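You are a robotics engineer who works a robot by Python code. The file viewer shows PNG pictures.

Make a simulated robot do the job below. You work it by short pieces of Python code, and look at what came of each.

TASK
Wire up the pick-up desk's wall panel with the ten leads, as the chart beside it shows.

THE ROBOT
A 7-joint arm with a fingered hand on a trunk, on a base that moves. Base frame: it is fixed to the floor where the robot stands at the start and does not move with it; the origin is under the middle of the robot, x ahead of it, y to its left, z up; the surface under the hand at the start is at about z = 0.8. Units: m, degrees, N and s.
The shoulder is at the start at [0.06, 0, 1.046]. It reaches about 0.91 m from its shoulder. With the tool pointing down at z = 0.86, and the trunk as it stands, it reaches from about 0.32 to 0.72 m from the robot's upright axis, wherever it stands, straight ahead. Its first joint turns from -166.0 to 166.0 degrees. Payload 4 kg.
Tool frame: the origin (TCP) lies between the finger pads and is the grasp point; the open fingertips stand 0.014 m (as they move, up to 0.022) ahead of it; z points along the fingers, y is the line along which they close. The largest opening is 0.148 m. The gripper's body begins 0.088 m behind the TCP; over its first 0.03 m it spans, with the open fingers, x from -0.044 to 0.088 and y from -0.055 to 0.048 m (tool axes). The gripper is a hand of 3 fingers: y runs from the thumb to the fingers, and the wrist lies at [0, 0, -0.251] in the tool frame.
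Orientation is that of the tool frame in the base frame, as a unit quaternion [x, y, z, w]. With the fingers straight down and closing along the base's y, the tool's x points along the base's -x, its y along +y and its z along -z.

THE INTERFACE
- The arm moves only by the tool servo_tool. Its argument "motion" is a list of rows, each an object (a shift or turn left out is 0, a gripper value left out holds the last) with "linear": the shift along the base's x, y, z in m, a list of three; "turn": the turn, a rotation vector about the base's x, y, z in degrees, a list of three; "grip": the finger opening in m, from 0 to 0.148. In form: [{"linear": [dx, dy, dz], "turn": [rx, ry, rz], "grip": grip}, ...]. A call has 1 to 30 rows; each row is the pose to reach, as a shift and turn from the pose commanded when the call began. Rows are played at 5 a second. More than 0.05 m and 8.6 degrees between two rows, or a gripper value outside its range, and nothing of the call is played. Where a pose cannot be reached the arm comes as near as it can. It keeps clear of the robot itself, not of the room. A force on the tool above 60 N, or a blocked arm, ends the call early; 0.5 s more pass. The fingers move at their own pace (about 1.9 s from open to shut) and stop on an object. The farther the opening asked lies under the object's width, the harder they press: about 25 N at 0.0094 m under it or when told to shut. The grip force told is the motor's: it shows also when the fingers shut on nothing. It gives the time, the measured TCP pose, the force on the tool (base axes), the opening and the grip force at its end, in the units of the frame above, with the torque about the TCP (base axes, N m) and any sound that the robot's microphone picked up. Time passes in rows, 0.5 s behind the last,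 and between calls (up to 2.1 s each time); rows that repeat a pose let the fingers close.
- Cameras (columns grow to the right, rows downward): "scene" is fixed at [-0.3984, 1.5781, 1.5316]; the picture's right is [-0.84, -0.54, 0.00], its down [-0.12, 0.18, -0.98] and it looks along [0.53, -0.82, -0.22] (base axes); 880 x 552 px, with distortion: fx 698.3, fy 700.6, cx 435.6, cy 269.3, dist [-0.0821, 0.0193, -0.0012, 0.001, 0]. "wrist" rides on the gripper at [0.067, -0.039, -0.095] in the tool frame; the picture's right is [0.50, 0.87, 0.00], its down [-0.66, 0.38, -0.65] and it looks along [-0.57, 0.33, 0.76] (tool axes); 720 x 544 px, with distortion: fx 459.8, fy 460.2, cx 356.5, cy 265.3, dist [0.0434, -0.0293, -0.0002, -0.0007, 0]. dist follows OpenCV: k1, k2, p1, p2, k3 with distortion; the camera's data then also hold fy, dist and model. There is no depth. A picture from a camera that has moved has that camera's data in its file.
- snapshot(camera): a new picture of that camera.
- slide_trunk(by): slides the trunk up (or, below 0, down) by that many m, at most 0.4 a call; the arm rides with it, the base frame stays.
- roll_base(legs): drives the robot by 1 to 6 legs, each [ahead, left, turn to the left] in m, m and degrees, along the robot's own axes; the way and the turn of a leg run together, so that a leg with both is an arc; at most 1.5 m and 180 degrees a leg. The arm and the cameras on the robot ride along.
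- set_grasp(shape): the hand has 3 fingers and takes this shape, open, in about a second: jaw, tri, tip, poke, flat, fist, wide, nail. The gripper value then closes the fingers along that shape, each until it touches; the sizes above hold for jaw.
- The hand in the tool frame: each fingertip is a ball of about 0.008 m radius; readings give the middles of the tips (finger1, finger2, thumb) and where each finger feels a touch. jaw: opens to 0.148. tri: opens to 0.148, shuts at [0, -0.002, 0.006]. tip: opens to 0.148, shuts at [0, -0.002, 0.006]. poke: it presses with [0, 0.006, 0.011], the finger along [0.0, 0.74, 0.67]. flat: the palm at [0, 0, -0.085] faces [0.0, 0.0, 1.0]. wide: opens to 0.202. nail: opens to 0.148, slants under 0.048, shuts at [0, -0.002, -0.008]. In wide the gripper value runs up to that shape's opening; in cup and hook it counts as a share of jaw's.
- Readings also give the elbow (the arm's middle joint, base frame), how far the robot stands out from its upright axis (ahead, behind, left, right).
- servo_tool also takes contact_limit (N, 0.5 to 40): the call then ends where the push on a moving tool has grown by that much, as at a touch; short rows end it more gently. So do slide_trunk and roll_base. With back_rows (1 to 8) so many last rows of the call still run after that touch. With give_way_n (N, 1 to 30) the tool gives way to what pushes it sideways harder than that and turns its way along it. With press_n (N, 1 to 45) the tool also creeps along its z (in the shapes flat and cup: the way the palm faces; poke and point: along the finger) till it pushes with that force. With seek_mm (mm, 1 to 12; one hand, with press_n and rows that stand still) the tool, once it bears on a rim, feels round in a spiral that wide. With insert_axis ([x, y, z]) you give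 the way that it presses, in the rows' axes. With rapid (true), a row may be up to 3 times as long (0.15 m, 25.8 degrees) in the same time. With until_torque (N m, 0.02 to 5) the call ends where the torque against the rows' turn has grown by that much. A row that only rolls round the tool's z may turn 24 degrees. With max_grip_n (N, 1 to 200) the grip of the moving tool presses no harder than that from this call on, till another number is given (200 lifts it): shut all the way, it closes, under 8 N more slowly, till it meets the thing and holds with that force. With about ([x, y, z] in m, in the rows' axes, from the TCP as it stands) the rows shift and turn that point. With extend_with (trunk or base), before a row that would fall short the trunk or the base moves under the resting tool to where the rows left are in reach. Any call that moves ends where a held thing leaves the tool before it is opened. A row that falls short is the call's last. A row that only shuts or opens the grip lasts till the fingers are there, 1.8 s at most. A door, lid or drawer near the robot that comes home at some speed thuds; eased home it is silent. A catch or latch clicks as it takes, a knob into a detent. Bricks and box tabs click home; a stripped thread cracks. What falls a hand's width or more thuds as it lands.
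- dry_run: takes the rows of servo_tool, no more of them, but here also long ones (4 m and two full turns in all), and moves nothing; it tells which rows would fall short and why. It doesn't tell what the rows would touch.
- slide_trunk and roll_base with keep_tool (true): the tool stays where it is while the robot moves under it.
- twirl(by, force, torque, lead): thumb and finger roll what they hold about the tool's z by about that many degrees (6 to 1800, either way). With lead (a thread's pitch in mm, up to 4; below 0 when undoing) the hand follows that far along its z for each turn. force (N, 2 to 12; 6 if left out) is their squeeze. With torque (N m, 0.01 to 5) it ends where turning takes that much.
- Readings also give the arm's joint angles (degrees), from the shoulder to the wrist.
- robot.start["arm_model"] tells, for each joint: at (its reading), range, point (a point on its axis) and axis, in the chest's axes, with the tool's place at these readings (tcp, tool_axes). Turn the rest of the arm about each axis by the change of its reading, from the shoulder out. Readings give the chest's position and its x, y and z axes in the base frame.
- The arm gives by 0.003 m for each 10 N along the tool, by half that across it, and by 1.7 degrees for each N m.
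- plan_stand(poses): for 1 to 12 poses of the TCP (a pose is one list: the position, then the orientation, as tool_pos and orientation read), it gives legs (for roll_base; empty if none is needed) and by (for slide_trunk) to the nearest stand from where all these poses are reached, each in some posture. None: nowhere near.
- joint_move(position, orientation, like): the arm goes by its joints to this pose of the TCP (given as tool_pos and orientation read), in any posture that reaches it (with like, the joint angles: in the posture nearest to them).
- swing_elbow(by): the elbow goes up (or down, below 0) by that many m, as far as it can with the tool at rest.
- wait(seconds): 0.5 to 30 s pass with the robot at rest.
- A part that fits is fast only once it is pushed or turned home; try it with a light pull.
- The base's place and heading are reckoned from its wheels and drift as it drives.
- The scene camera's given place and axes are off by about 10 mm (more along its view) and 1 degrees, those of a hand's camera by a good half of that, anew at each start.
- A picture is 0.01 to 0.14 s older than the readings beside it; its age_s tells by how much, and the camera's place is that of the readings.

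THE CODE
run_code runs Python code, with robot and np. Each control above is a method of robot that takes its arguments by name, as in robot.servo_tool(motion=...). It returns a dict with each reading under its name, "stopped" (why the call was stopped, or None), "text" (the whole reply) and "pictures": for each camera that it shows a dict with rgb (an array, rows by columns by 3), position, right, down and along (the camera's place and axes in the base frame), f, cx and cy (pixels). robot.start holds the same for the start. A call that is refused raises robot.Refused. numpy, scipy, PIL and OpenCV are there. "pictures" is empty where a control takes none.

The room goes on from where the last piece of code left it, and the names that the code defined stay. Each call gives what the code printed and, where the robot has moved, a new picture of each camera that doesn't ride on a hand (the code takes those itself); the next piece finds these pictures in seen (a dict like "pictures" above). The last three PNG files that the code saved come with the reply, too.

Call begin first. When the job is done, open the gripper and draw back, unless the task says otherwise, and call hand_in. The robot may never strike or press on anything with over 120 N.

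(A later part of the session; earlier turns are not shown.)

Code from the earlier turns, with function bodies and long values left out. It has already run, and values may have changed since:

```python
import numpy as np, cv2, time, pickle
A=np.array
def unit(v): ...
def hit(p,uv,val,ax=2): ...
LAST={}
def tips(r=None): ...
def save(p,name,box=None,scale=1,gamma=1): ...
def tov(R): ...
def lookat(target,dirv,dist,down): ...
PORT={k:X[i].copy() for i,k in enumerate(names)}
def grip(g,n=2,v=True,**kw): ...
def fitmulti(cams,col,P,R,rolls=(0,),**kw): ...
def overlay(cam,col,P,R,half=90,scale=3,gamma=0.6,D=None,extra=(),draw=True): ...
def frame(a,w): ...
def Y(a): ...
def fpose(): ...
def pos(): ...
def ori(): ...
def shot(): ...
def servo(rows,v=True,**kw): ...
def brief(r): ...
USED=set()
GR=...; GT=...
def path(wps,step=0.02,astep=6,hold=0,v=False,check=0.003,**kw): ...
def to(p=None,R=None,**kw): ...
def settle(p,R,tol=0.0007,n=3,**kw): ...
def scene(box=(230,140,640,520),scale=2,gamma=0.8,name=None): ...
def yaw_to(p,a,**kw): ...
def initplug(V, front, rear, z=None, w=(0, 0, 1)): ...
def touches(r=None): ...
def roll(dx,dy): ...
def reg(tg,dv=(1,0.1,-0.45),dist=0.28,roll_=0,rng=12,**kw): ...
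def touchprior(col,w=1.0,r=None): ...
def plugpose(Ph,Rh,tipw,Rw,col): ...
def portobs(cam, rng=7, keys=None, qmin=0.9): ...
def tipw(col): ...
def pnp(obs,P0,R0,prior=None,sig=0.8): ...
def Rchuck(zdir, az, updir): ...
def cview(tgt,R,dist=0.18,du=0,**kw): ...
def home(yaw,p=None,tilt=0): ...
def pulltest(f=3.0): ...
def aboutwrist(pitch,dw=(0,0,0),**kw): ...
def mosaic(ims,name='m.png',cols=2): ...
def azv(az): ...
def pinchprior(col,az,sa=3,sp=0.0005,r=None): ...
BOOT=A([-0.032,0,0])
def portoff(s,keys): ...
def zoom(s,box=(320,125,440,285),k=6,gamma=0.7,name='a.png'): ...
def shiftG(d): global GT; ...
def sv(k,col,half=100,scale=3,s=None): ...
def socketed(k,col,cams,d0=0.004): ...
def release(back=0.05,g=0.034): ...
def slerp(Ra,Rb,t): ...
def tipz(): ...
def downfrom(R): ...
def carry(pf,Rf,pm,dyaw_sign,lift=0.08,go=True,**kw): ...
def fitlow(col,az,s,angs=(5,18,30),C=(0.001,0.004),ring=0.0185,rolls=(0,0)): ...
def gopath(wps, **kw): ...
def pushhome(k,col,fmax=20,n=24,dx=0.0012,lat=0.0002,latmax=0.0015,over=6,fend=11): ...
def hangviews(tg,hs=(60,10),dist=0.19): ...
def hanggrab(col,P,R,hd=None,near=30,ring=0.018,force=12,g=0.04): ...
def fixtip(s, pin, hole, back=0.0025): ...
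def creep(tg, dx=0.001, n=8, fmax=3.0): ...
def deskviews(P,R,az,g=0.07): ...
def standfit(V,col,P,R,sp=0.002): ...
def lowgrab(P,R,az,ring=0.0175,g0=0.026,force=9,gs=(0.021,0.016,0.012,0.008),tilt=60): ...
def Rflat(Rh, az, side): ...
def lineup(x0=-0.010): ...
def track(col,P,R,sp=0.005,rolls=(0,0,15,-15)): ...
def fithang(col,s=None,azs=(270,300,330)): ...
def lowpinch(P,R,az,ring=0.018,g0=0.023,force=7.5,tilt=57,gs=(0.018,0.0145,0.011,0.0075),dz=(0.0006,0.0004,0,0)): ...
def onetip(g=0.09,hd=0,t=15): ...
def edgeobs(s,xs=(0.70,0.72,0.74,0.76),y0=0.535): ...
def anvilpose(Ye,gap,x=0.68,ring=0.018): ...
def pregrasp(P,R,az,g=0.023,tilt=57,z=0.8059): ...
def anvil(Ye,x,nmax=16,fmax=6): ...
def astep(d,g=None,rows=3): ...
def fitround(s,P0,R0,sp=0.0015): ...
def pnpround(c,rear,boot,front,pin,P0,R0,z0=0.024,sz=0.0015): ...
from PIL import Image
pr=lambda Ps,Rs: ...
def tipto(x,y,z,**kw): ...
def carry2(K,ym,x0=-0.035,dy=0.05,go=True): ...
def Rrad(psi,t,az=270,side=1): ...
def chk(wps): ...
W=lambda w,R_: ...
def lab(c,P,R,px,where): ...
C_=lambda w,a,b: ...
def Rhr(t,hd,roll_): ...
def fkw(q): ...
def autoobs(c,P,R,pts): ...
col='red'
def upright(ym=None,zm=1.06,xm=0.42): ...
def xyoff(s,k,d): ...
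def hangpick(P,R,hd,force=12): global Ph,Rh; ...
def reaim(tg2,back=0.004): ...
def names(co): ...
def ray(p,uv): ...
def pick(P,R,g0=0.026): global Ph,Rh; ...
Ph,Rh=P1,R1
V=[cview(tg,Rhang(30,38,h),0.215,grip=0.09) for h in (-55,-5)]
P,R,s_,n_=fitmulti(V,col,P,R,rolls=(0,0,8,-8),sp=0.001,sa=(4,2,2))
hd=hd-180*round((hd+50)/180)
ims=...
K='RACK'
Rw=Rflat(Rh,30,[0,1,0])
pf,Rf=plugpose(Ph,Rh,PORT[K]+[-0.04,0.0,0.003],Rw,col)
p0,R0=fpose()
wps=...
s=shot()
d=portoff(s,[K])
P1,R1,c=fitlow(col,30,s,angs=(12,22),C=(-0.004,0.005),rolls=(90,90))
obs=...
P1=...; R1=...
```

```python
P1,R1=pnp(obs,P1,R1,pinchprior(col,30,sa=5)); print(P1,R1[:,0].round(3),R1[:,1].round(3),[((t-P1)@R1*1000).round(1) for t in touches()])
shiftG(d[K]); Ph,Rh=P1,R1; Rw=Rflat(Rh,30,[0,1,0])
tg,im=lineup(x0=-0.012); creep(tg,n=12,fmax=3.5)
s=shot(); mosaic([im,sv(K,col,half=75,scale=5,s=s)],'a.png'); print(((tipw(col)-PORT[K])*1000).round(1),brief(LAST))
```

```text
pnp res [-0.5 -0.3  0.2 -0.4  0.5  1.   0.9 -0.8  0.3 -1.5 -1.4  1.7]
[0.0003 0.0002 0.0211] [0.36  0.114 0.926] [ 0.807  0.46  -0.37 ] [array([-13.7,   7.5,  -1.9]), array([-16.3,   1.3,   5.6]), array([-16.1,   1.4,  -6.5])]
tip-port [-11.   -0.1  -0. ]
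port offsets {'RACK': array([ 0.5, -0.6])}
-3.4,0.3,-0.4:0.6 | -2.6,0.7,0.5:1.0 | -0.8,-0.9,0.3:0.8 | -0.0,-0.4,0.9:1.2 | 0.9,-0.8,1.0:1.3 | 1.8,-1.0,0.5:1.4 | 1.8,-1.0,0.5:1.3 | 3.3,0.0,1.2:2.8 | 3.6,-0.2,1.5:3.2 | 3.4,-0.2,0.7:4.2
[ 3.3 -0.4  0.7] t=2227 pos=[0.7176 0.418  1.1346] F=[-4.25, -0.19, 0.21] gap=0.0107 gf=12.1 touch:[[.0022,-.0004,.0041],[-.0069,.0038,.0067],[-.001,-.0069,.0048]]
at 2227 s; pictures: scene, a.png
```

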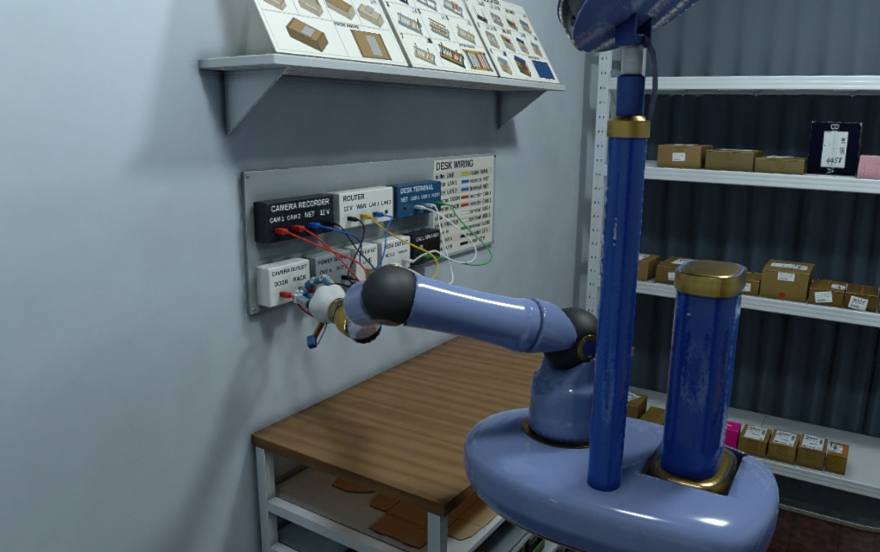

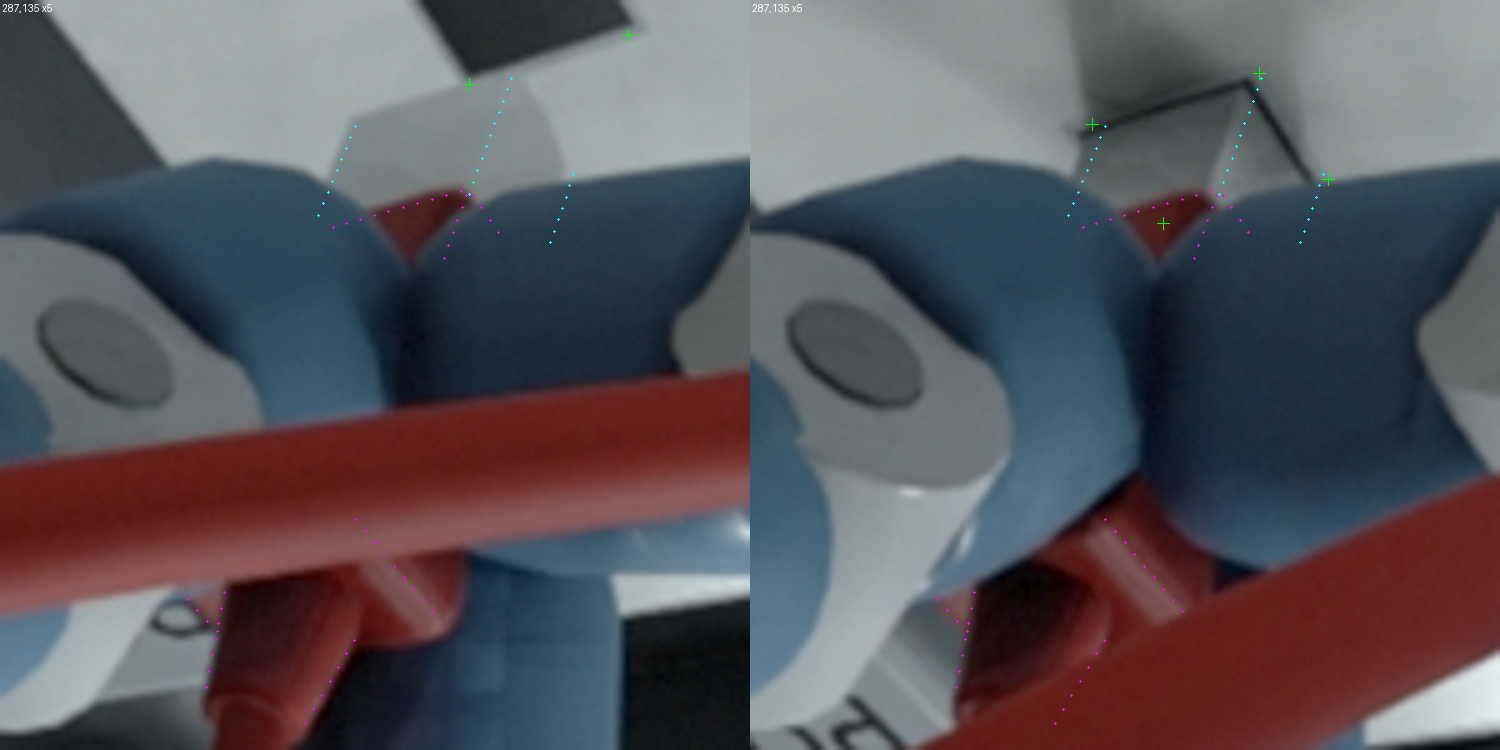

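```python
grip(0,n=2,max_grip_n=14); ok=pushhome(K,col,fmax=20,n=24,over=7,fend=14); print(ok)
im=sv(K,col,half=90,scale=3)
if ok:
    pulltest(1.5); release(back=0.025,g=0.034); USED.add(K)
s=shot(); mosaic([im,save(s,None,None,1,0.7),scene((240,190,440,370),3)],'a.png',3)
```

```text
t=2228 pos=[0.7176 0.418  1.1346] F=[-4.9, 0.14, -0.14] gap=0.0094 gf=14.4 touch:[[.0016,-.0005,.0053],[-.0081,.0028,.0067],[-.0016,-.007,.0057]]
3.6:6(0.4,-0.1) | 3.3:7(1.1,-0.3) | 6.0:6(1.0,0.1) | 5.9:6(0.8,-0.0) | 6.5:9(0.6,-0.5) | 7.8:11(1.6,-0.6) | 8.1:12(1.1,-1.3) | 8.6:15(1.3,-1.4) | 8.7:15(1.6,-0.3) | 9.0:16(1.4,-0.3) | 9.8:18(0.4,0.3) | 10.9:23(1.3,-1.0)
t=2236 pos=[0.7251 0.4216 1.1332] F=[-23.22, 1.34, -0.96] gap=0.0093 gf=14.0 touch:[[.0001,-.0019,.0061],[-.0082,.0031,.008],[-.0008,-.0068,.0061]]
False
at 2236 s; pictures: scene, a.png
```

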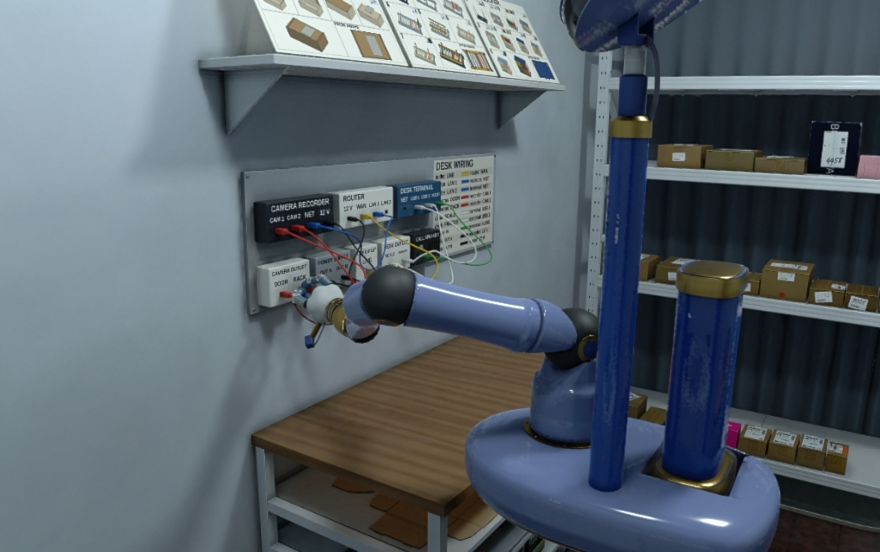

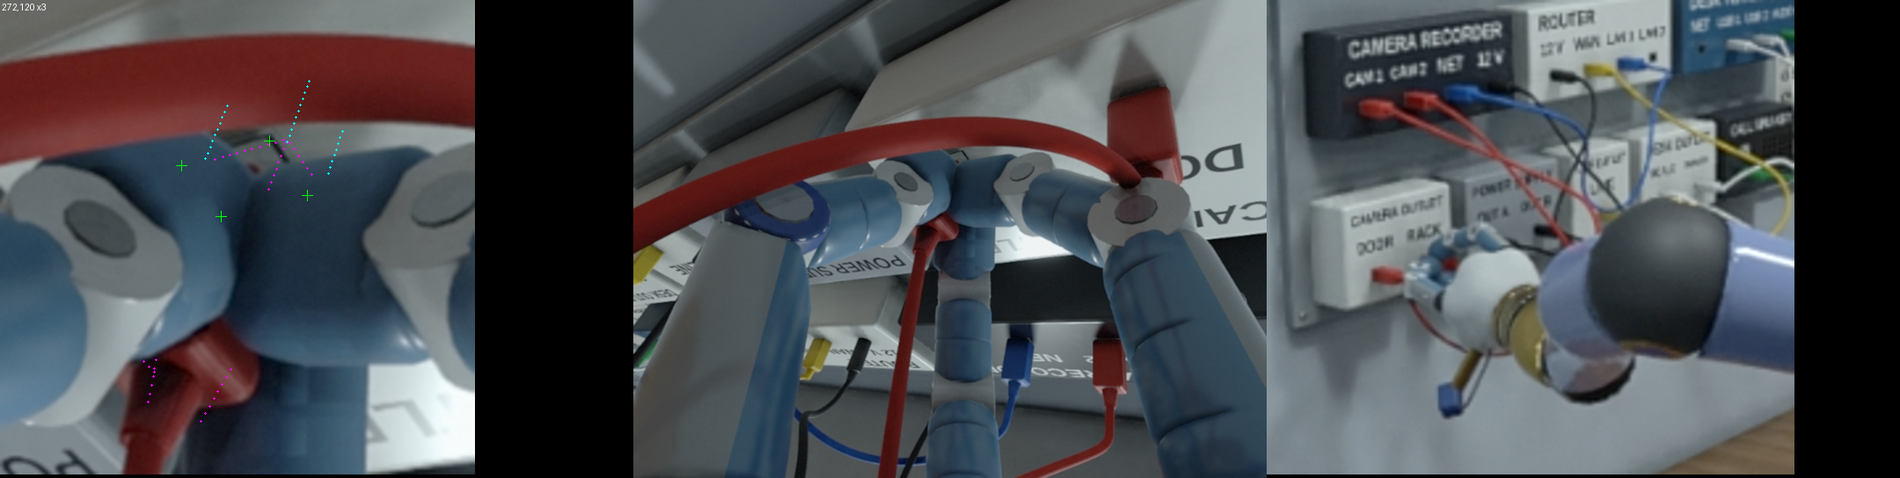

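```python
for i in range(8):
    r=servo([{'linear':[-0.0022,0,0]}]*3,v=False); F=A(r['mean force']); print(pos().round(4),F)
    if F[0]>-3: break
s=shot(); im0=save(s,None,None,1,0.7)
grip(0.018,n=2); print(tips().round(4).tolist())
s=shot(); im1=save(s,None,None,1,0.7)
mosaic([im0,im1],'a.png')
```

```text
[0.7254 0.422  1.1337] [-17.17   1.64  -2.04]
[0.7251 0.4214 1.1336] [-13.02   0.25   0.2 ]
[0.7247 0.4217 1.133 ] [-7.86 -0.16 -0.73]
[0.7239 0.4218 1.1333] [-4.74  0.43 -0.75]
[0.7232 0.4203 1.1338] [-0.15  0.55  0.24]
t=2241 pos=[0.7195 0.4178 1.132 ] F=[-2.78, -1.64, 0.17] gap=0.0180 gf=0.0 touch:[[.0429,.0268,-.025],-,-]
[[0.0159, 0.0088, 0.0058], [-0.0145, 0.009, 0.0058], [0.0001, -0.017, 0.0056]]
at 2241 s; pictures: scene, a.png
```

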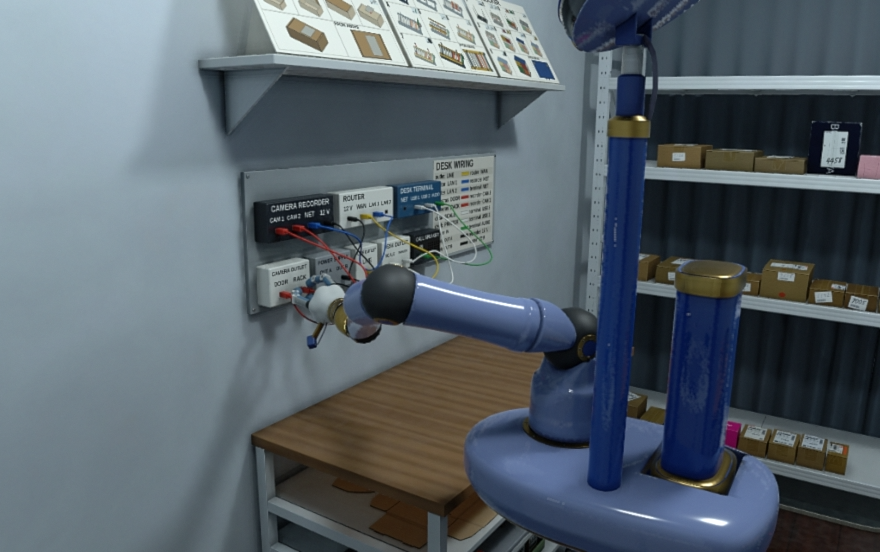

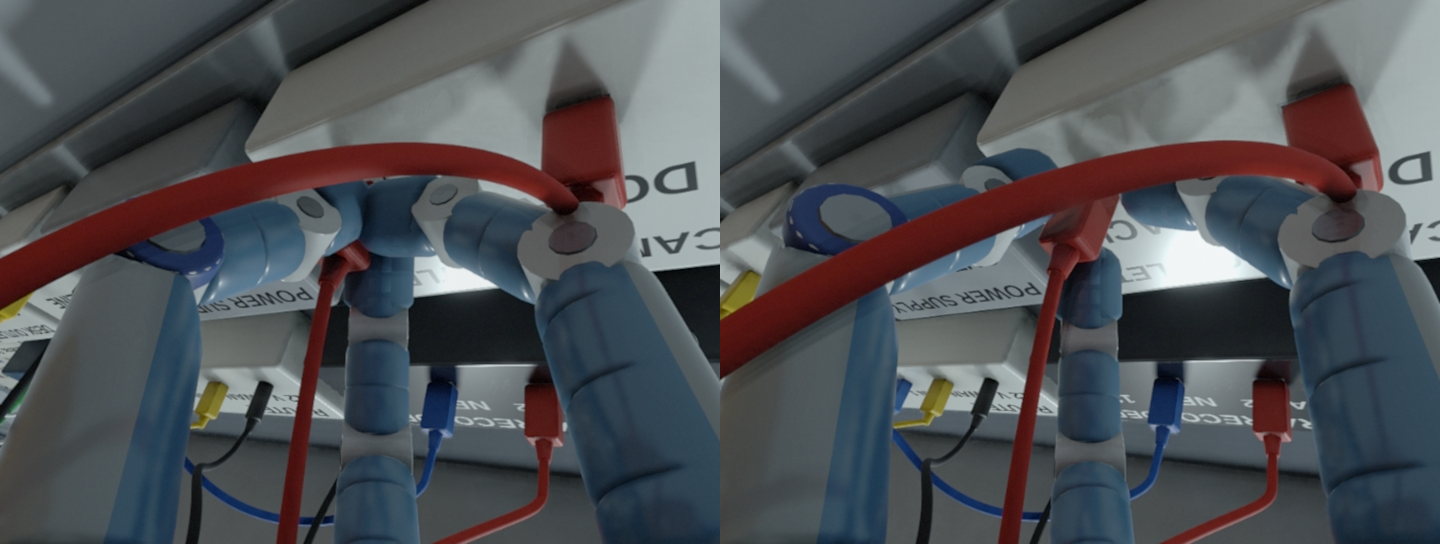

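```python
Rr=Rchuck([1,-0.03,0],270,[0,0,-1]); print(tov(Rr@ori().T))
p0,R0=fpose(); pg=A([0.716,PORT[K][1],PORT[K][2]])
path([((p0+pg)/2-[0.002,0,0],slerp(R0,Rr,0.5)),(pg,Rr)],step=0.003,astep=3,hold=2,grip=0.024,contact_limit=4,check=None,v=True); print(LAST['joint angles'])
settle(pg,Rr,n=2,tol=0.0008); print(brief(LAST))
s=shot(); Ps,Rs=socketed(K,col,[s])
mosaic([overlay(s,col,Ps,Rs,half=100,scale=4),save(s,None,None,1.1,0.7)],'a.png')
```

```text
[28.6679 -1.7075 20.2504]
t=2245 pos=[0.7195 0.412  1.1365] F=[0.47, 0.09, -0.01] gap=0.0233 gf=0.1
[-35.5, 52.6, -55.0, 115.0, -3.2, -64.4, 42.3]
t=2247 pos=[0.7149 0.4112 1.1353] F=[0.5, 0.7, 0.6] gap=0.0233 gf=0.0
RACK shoulder-port [-4.6 -0.7 -0.8] [1.   0.07 0.03]
at 2247 s; pictures: scene, a.png
```

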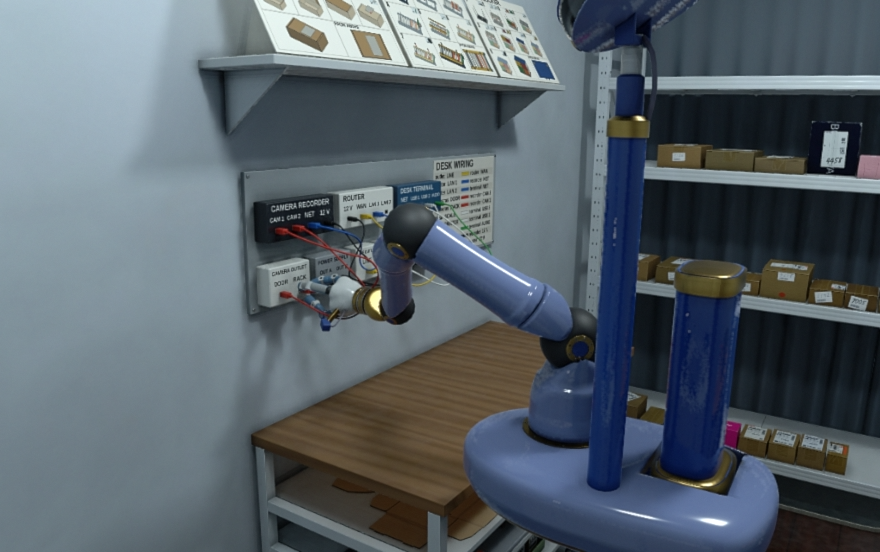

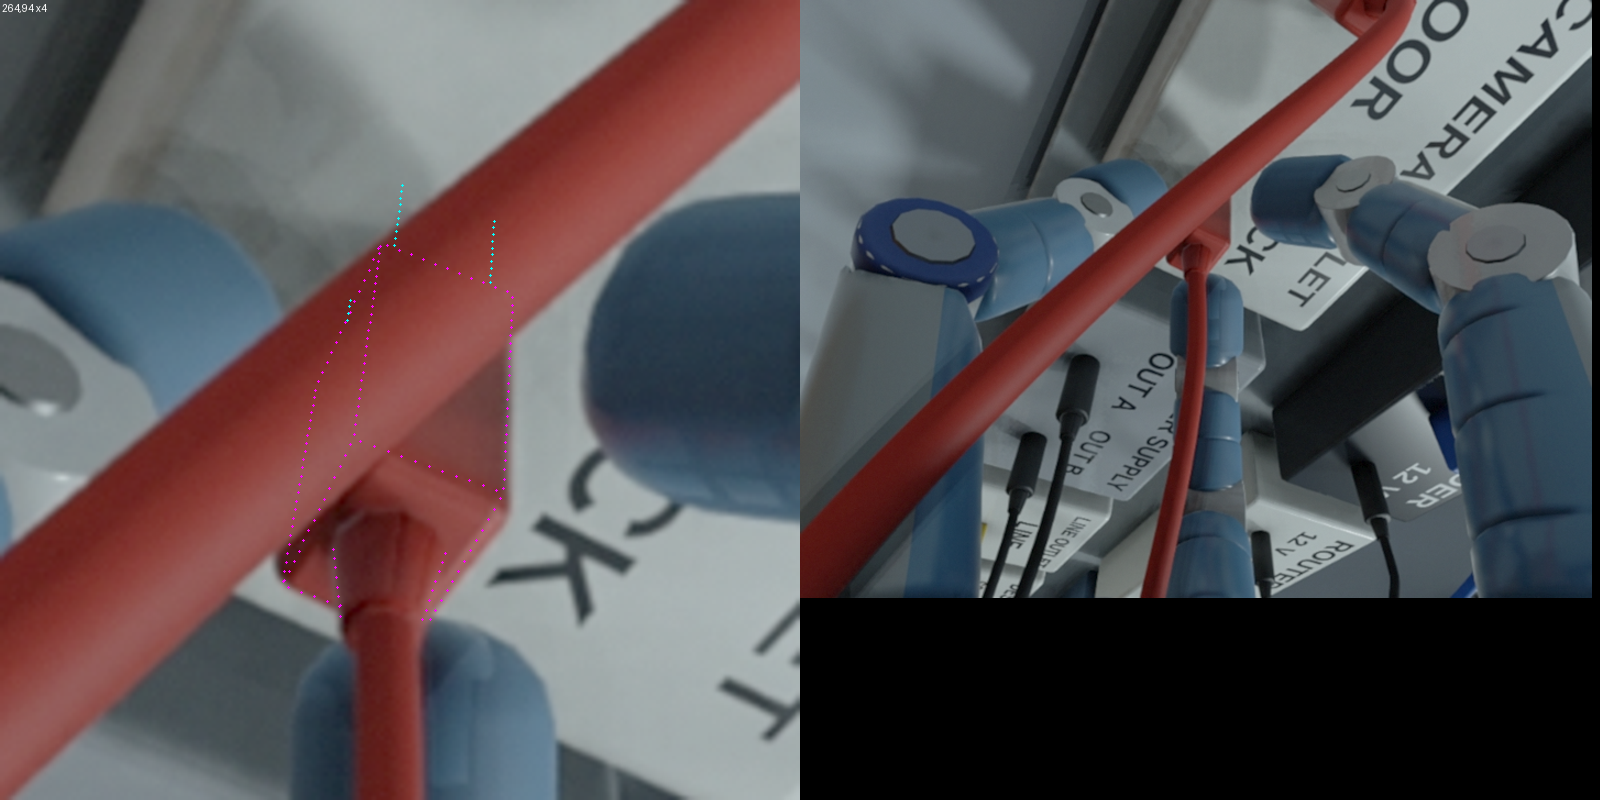

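```python
Ps=A([0.7428,PORT[K][1]-0.001,PORT[K][2]-0.0008]); pg=Ps-Rr@(azv(270)*0.0012+[0,0,0.0232])
to(pg,Rr,step=0.003,hold=1,check=None); settle(pg,Rr,n=2,tol=0.0008)
grip(0,n=3,max_grip_n=16); p,Q=fpose(); Ph,Rh=Q.T@(Ps-p),Q.T@frame([1,0,0],[0,1,0]); print(tips().round(4).tolist())
ok=pushhome(K,col,fmax=19,n=20,over=5,fend=14); print(ok)
im=sv(K,col,half=90,scale=3)
if ok:
    pulltest(1.5); release(back=0.025,g=0.034); USED.add(K)
s=shot(); mosaic([im,save(s,None,None,1,0.7),scene((240,190,440,370),3)],'a.png',3)
```

```text
t=2249 pos=[0.7205 0.4105 1.1361] F=[0.33, 0.25, 0.19] gap=0.0126 gf=11.2 touch:[[.0057,.0034,.0063],[-.0089,.004,.0061],[.0001,-.0081,.0056]]
[[0.0115, 0.006, 0.0061], [-0.0119, 0.0082, 0.0061], [0.0001, -0.0132, 0.0042]]
9.1:1(-0.3,1.3) | 9.1:3(0.3,0.1) | 9.1:5(0.2,1.1) | 9.2:8(0.6,0.4) | 10.2:10(0.6,0.1) | 10.4:11(0.9,-0.3) | 10.2:13(0.7,1.3) | 11.2:15(0.9,0.5) | 11.7:15(0.8,0.3) | 13.7:13(1.2,1.5) | 15.6:13(1.2,0.7) heard: snap | 16.0:16(1.7,-0.1)
t=2258 pos=[0.7277 0.4115 1.137 ] F=[-16.04, 1.71, -0.14] gap=0.0131 gf=16.2 touch:[[.006,.0043,.0048],[-.0097,.0032,.0051],[.0001,-.0082,.0053]]
True
pull -0.5:-11.1 | -1.2:-5.7 | -2.2:-3.7 | -2.5:-1.3 | -1.5:0.9 | -1.6:2.9
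t=2268 pos=[0.704  0.4125 1.1372] F=[1.5, -0.3, -0.2] gap=0.0351 gf=0.0 STOPPED: stopped in row 6: the force on the tool changed by as much as was asked
at 2268 s; pictures: scene, a.png
```

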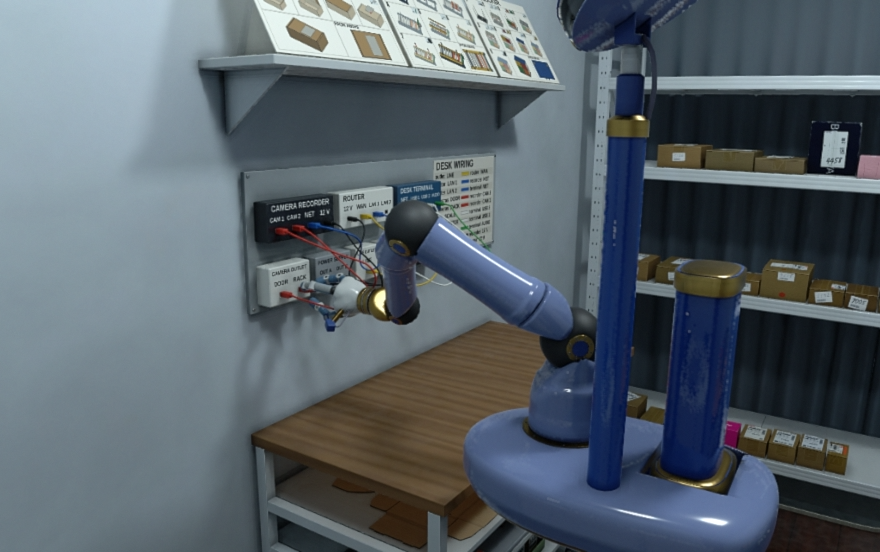

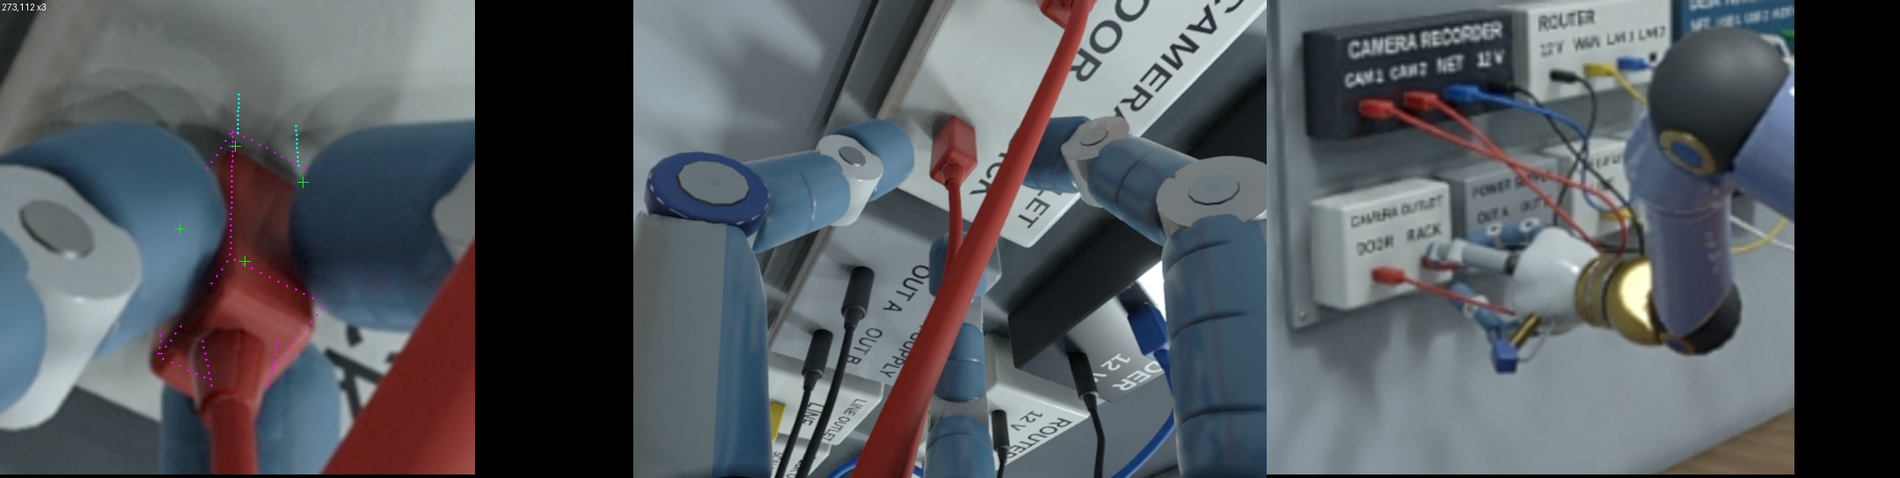

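```python
grip(0.024,n=2)
to(pos()+[-0.012,0.008,0.012],step=0.003,contact_limit=2.0,check=None,v=True)
to(pos()+[-0.003,0.035,0.02],step=0.005,contact_limit=2.0,check=None,v=True)
s=shot(); mosaic([save(s,None,None,1,0.7),scene((240,190,440,370),3.5)],'a.png')
```

```text
t=2270 pos=[0.7037 0.4119 1.1369] F=[1.34, 0.63, 0.43] gap=0.0245 gf=0.1
t=2272 pos=[0.6952 0.4194 1.1458] F=[1.3, 1.3, 0.7] gap=0.0245 gf=0.0 STOPPED: stopped in row 7: the force on the tool changed by as much as was asked
t=2274 pos=[0.6901 0.4537 1.1671] F=[0.0, 0.3, -0.1] gap=0.0245 gf=0.1
at 2274 s; pictures: scene, a.png
```

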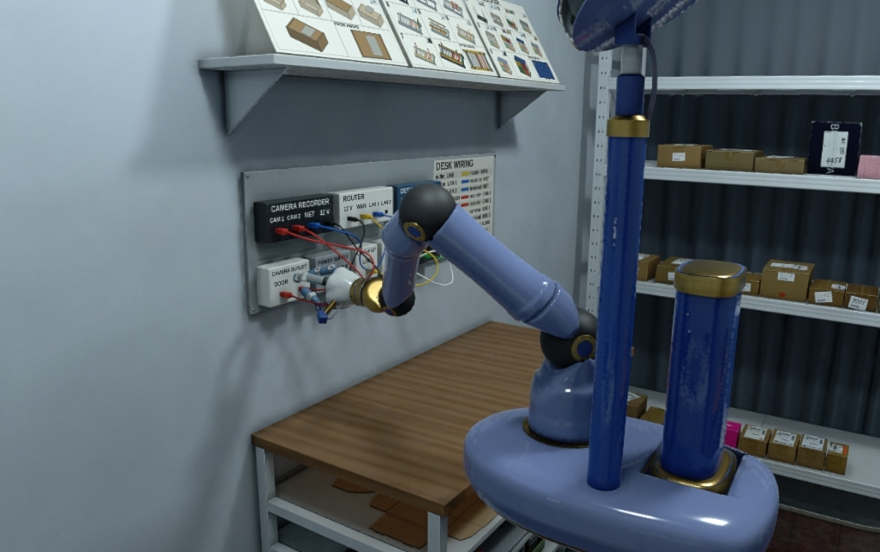

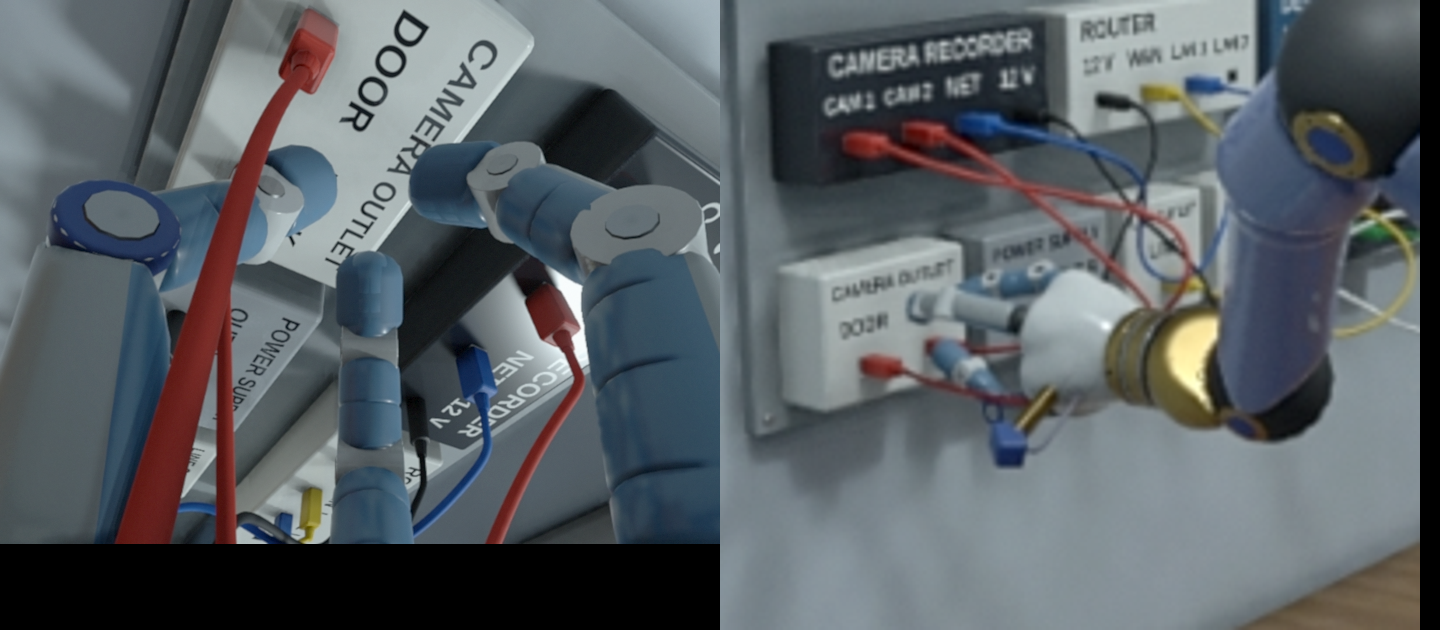

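```python
to(pos()+[0,0.008,0.035],step=0.005,contact_limit=2.5,check=None,v=True)
to(pos()+[-0.003,0.06,0.005],step=0.006,contact_limit=2.5,check=None,v=True)
s=shot(); mosaic([save(s,None,None,1,0.7),scene((240,190,440,370),3.5)],'a.png')
```

```text
t=2276 pos=[0.6894 0.4601 1.2012] F=[0.0, -0.6, -0.6] gap=0.0245 gf=0.0
t=2279 pos=[0.6872 0.5201 1.2067] F=[-0.8, 0.1, 0.4] gap=0.0245 gf=0.2
at 2279 s; pictures: scene, a.png
```

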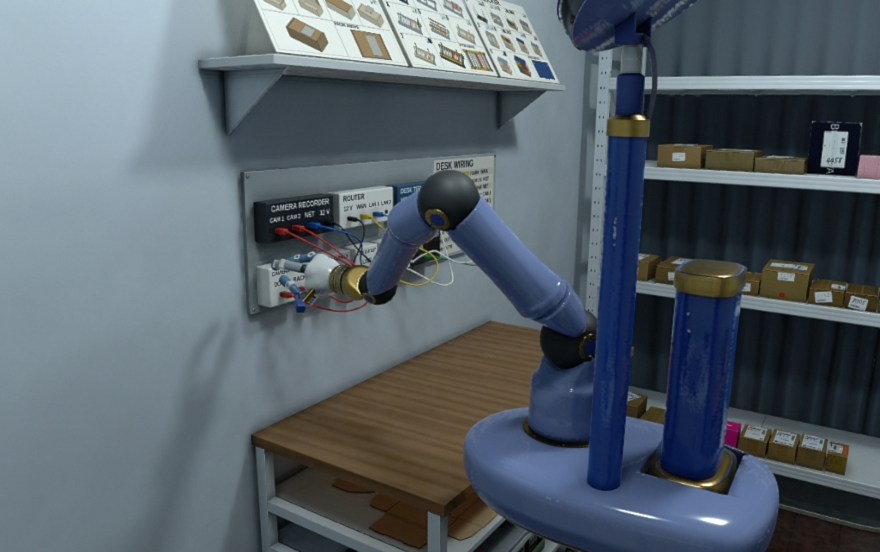

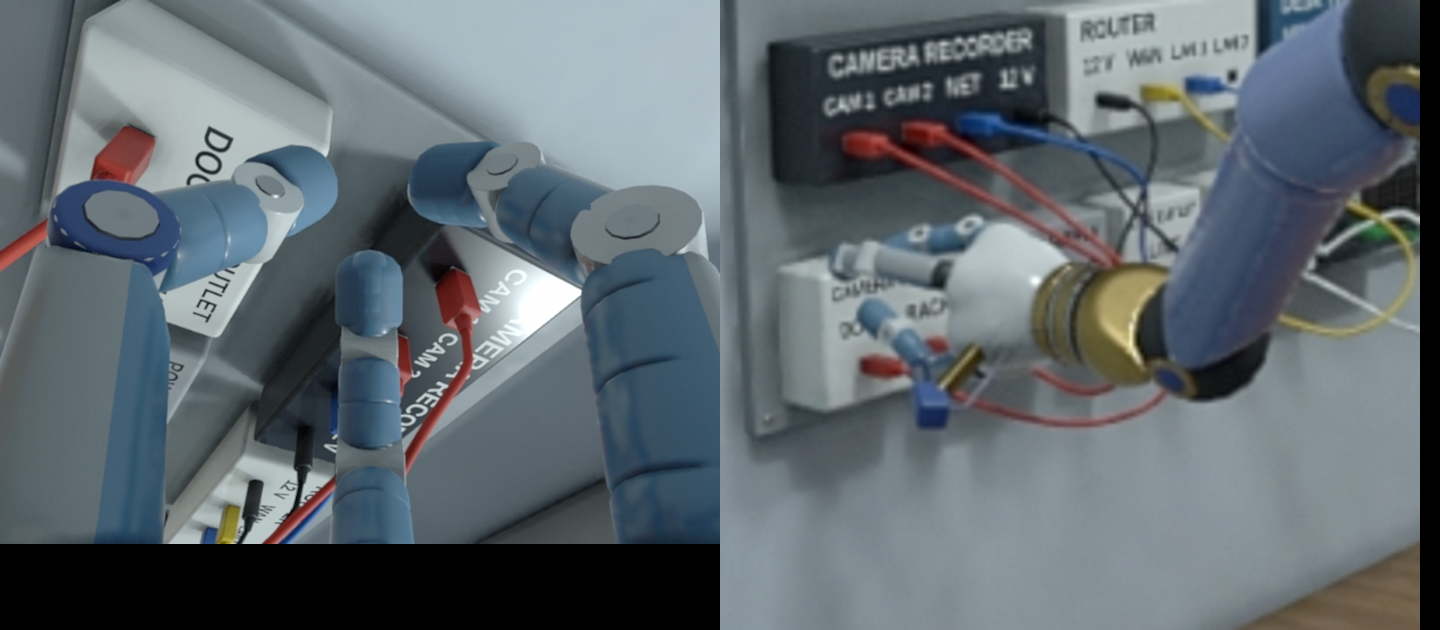

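```python
to(pos()+[-0.05,0.045,0.0],step=0.012,contact_limit=2.5,check=None,v=True)
r=aboutwrist(70,dw=(0.0,0.0,0.12),v=True,check=None)
home(0,p=[0.42,0.58,1.15])
d_=unit([0.55,-0.75,-0.35]); p_,R_=lookat([0.735,0.42,1.20],d_,0.33,A([0,0,1.])); print(p_,(p_-0.251*R_[:,2]).round(3))
path([(p_,R_)],hold=3,grip=0.145,step=0.03,astep=8); s=shot()
Image.fromarray(s['rgb']).rotate(180).resize((1440,1088),Image.LANCZOS).save('a.png')
```

```text
t=2282 pos=[0.6364 0.5645 1.2066] F=[-0.2, 0.0, -0.2] gap=0.0245 gf=0.0
t=2285 pos=[0.4722 0.5648 1.0914] F=[-0.6, 0.0, -0.3] gap=0.0245 gf=0.0
t=2287 pos=[0.4189 0.5787 1.1492] F=[-0.2, 0.7, -0.9] gap=0.0245 gf=0.0 [-21.5, 4.7, -5.6, 107.0, 0.5, 68.3, -74.7]
[0.6197 0.5773 1.27  ] [0.549 0.674 1.491]
at 2290 s; pictures: scene, a.png
```

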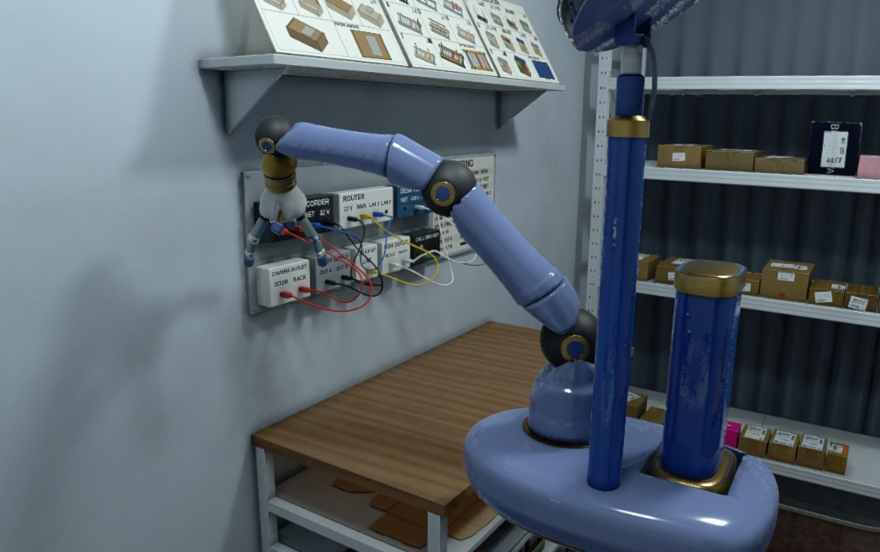

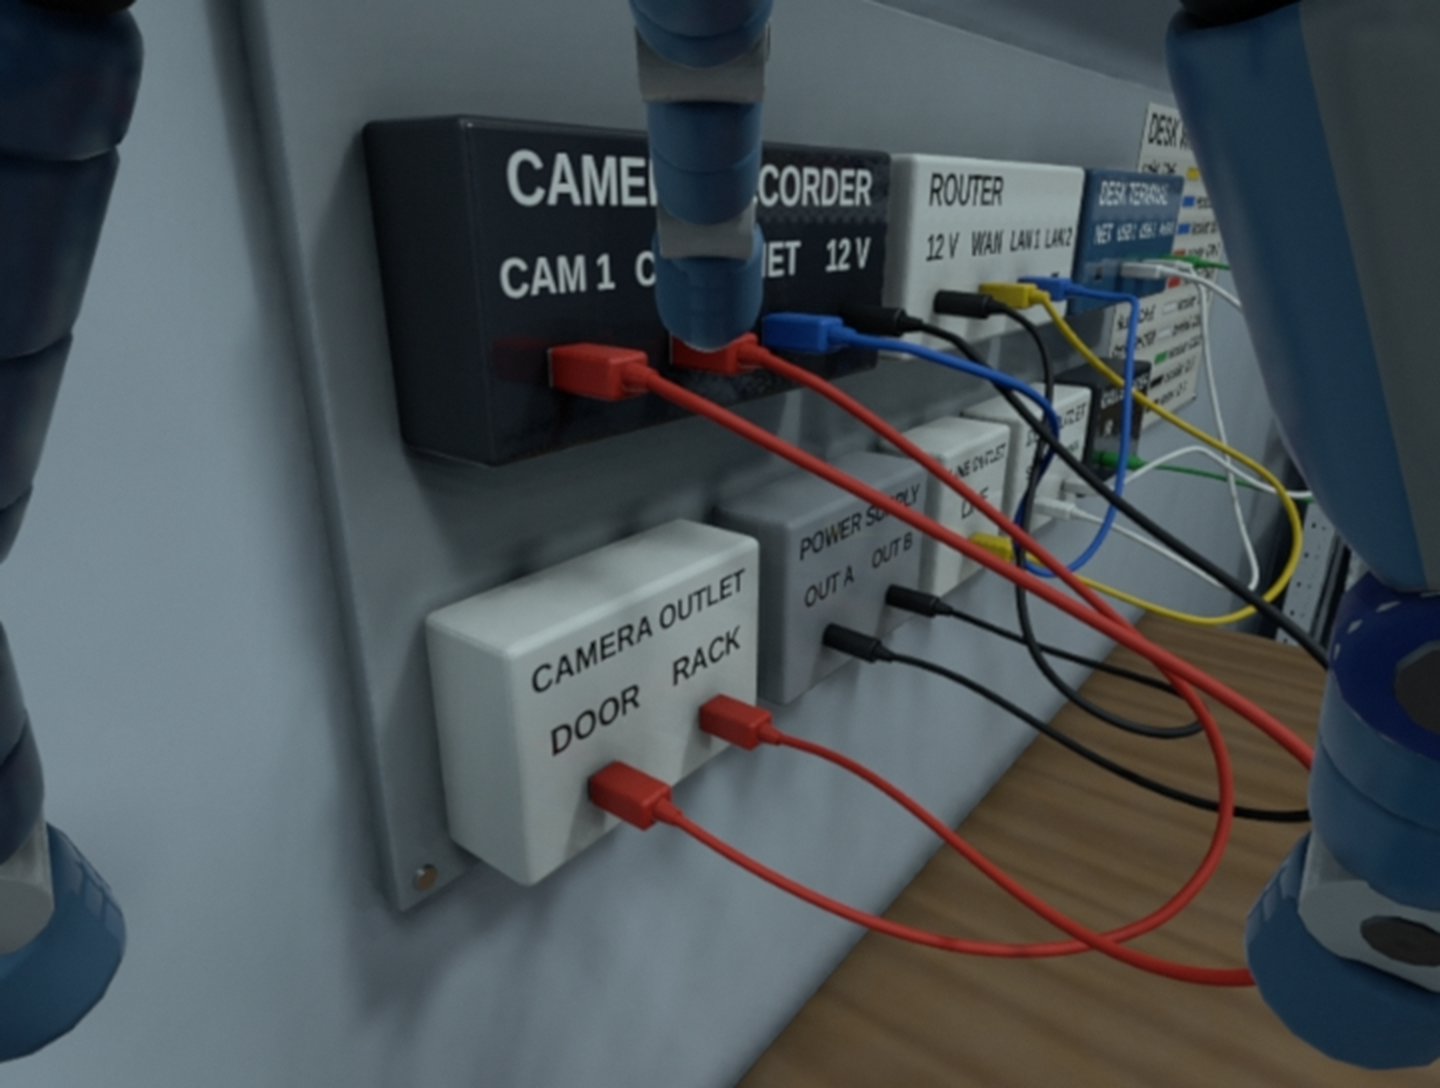

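```python
to([0.42,0.56,1.20],Y(0),step=0.03,astep=8); home(0,p=[0.40,0.46,1.15])
roll(0,-0.44)
s=reg([0.748,0.035,1.24],dv=(1,0.0,-0.3),dist=0.40,grip=0.145); sA=s; print(pos())
d_=unit([0.55,0,-0.85]); p_,R_=lookat([0.65,0.035,1.18],d_,0.36,A([0.85,0,0.55])*1); print(p_,(p_-0.251*R_[:,2]).round(3))
Image.fromarray(s['rgb']).rotate(180).resize((1440,1088),Image.LANCZOS).save('a.png')
```

```text
t=2294 pos=[0.3989 0.4602 1.1491] F=[-0.3, 0.7, -0.3] gap=0.1453 gf=0.1 [-5.1, -1.1, -7.4, 113.5, 0.0, 67.5, -92.7]
t=2297 pos=[0.397  0.0179 1.1507] F=[0.2, -0.2, 0.3] gap=0.1453 gf=0.0 base [-0.006  0.034  1.153]
register FAILED
[0.4801 0.0358 1.317 ]
[0.5185 0.035  1.3774] [0.553 0.035 1.626]
at 2300 s; pictures: scene, a.png
```

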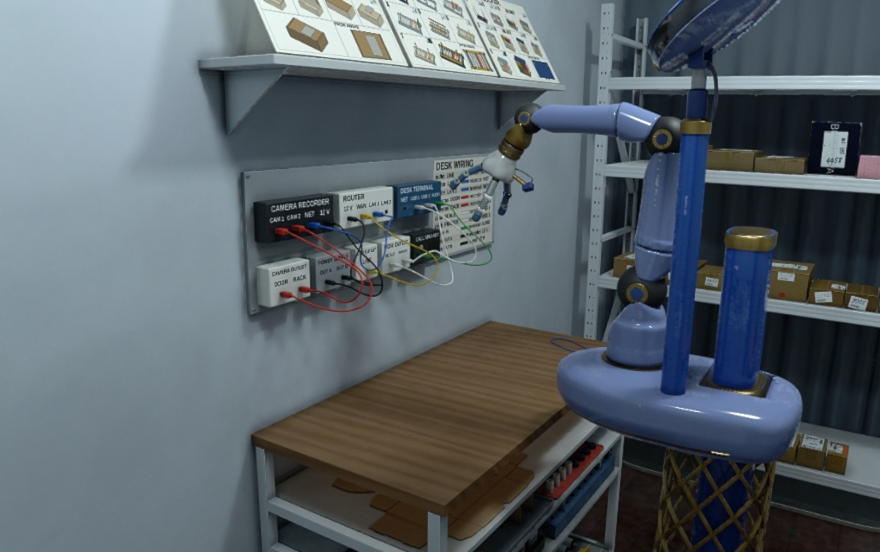

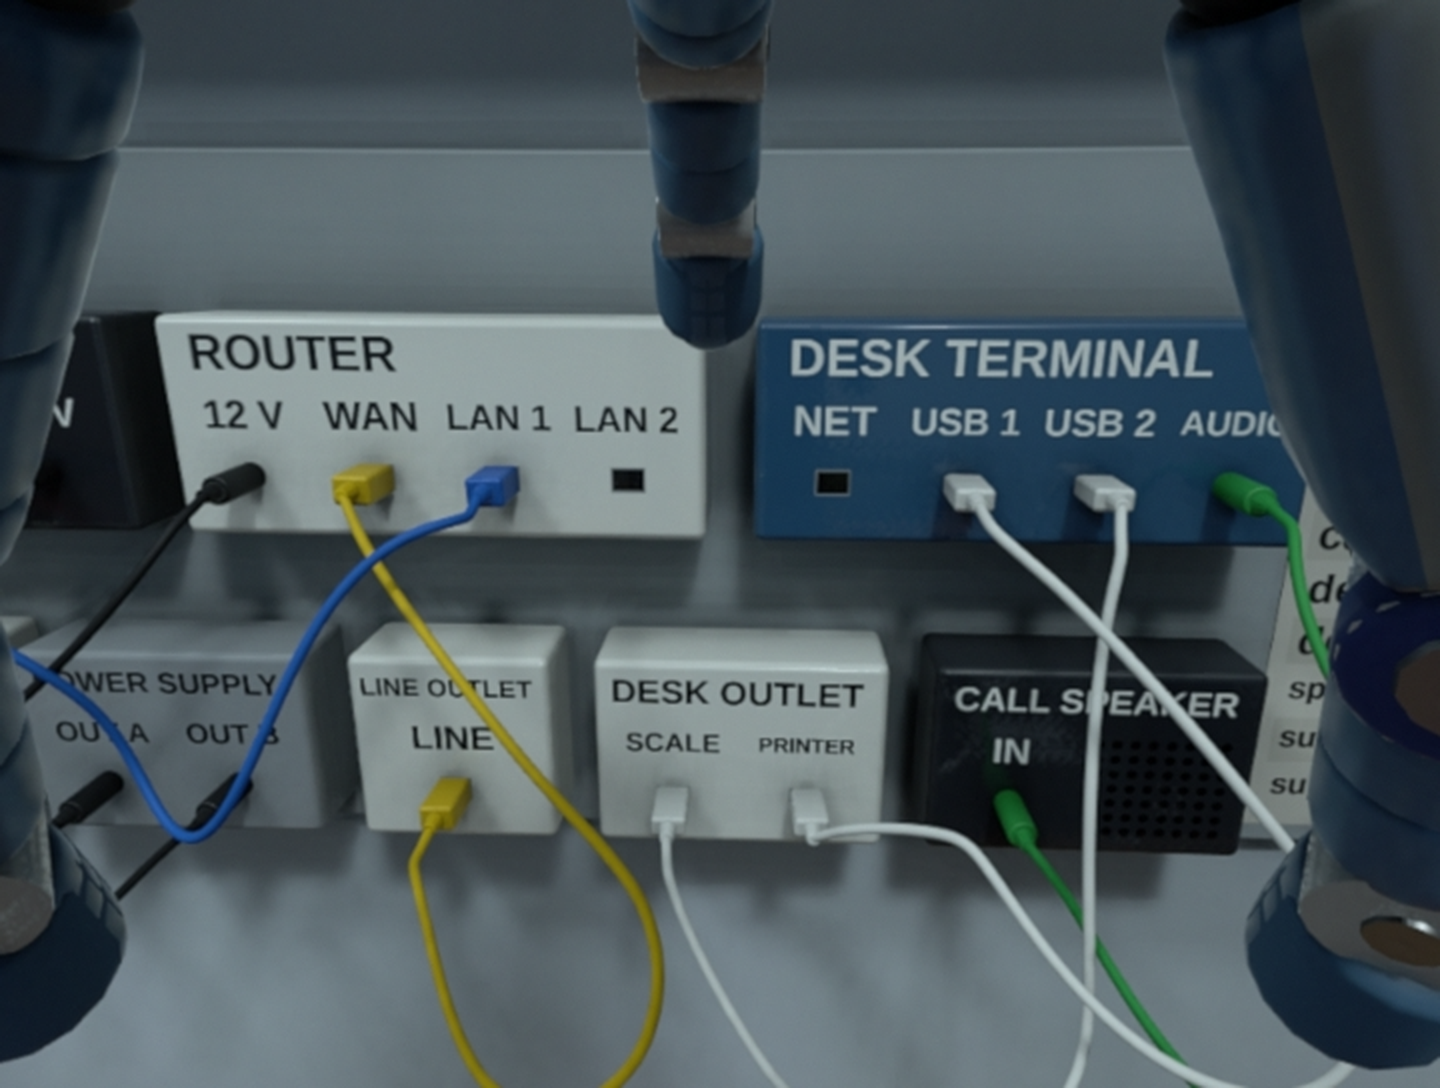

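```python
o=portobs(sA,25,keys=['LAN2','TNET'],qmin=0.7); print(o)
dd=[hit(sA,uv,PORT[k][0],0)-PORT[k] for k,uv in o.items()]; print([(x*1000).round(1) for x in dd])
if len(o)==2: shiftG(np.mean([xyoff(sA,k,x) for k,x in zip(o,dd)],0)*[0.5,1,0])
home(0,p=[0.40,0.03,1.12]); roll(0,-0.48); c=GR@A(LAST['chest position'])+GT; print(LAST['robot x, y, heading'])
yaw_to([0.42,-0.40,0.98],-90,grip=0.12)
s1=cview([0.34,-0.46,0.807],Rchuck([-0.35,0,-1],270,[-1,0,0]),0.27,grip=0.14); print(pos(),LAST['joint angles'])
save(s1,'a.png',None,2,0.8)
```

```text
{'LAN2': array([405.4309, 303.3773]), 'TNET': array([303.1049, 302.0233])}
[array([ 0. , -2.1, -2.3]), array([ 0. , -4.6, -3. ])]
t=2301 pos=[0.4    0.03   1.1196] F=[-0.5, -0.3, 0.0] gap=0.1453 gf=0.0 [-5.0, 0.2, -5.8, 117.6, -0.1, 62.3, -91.1]
t=2304 pos=[ 0.3991 -0.4585  1.1209] F=[-0.1, -0.6, -0.3] gap=0.1453 gf=0.1 base [-0.002 -0.446  1.153]
[-0.0119, -0.4621, -2.2]
[ 0.328  -0.3693  0.9237] [-17.8, 27.5, -5.1, 126.7, 8.7, 45.4, 4.3]
at 2308 s; pictures: scene, a.png
```

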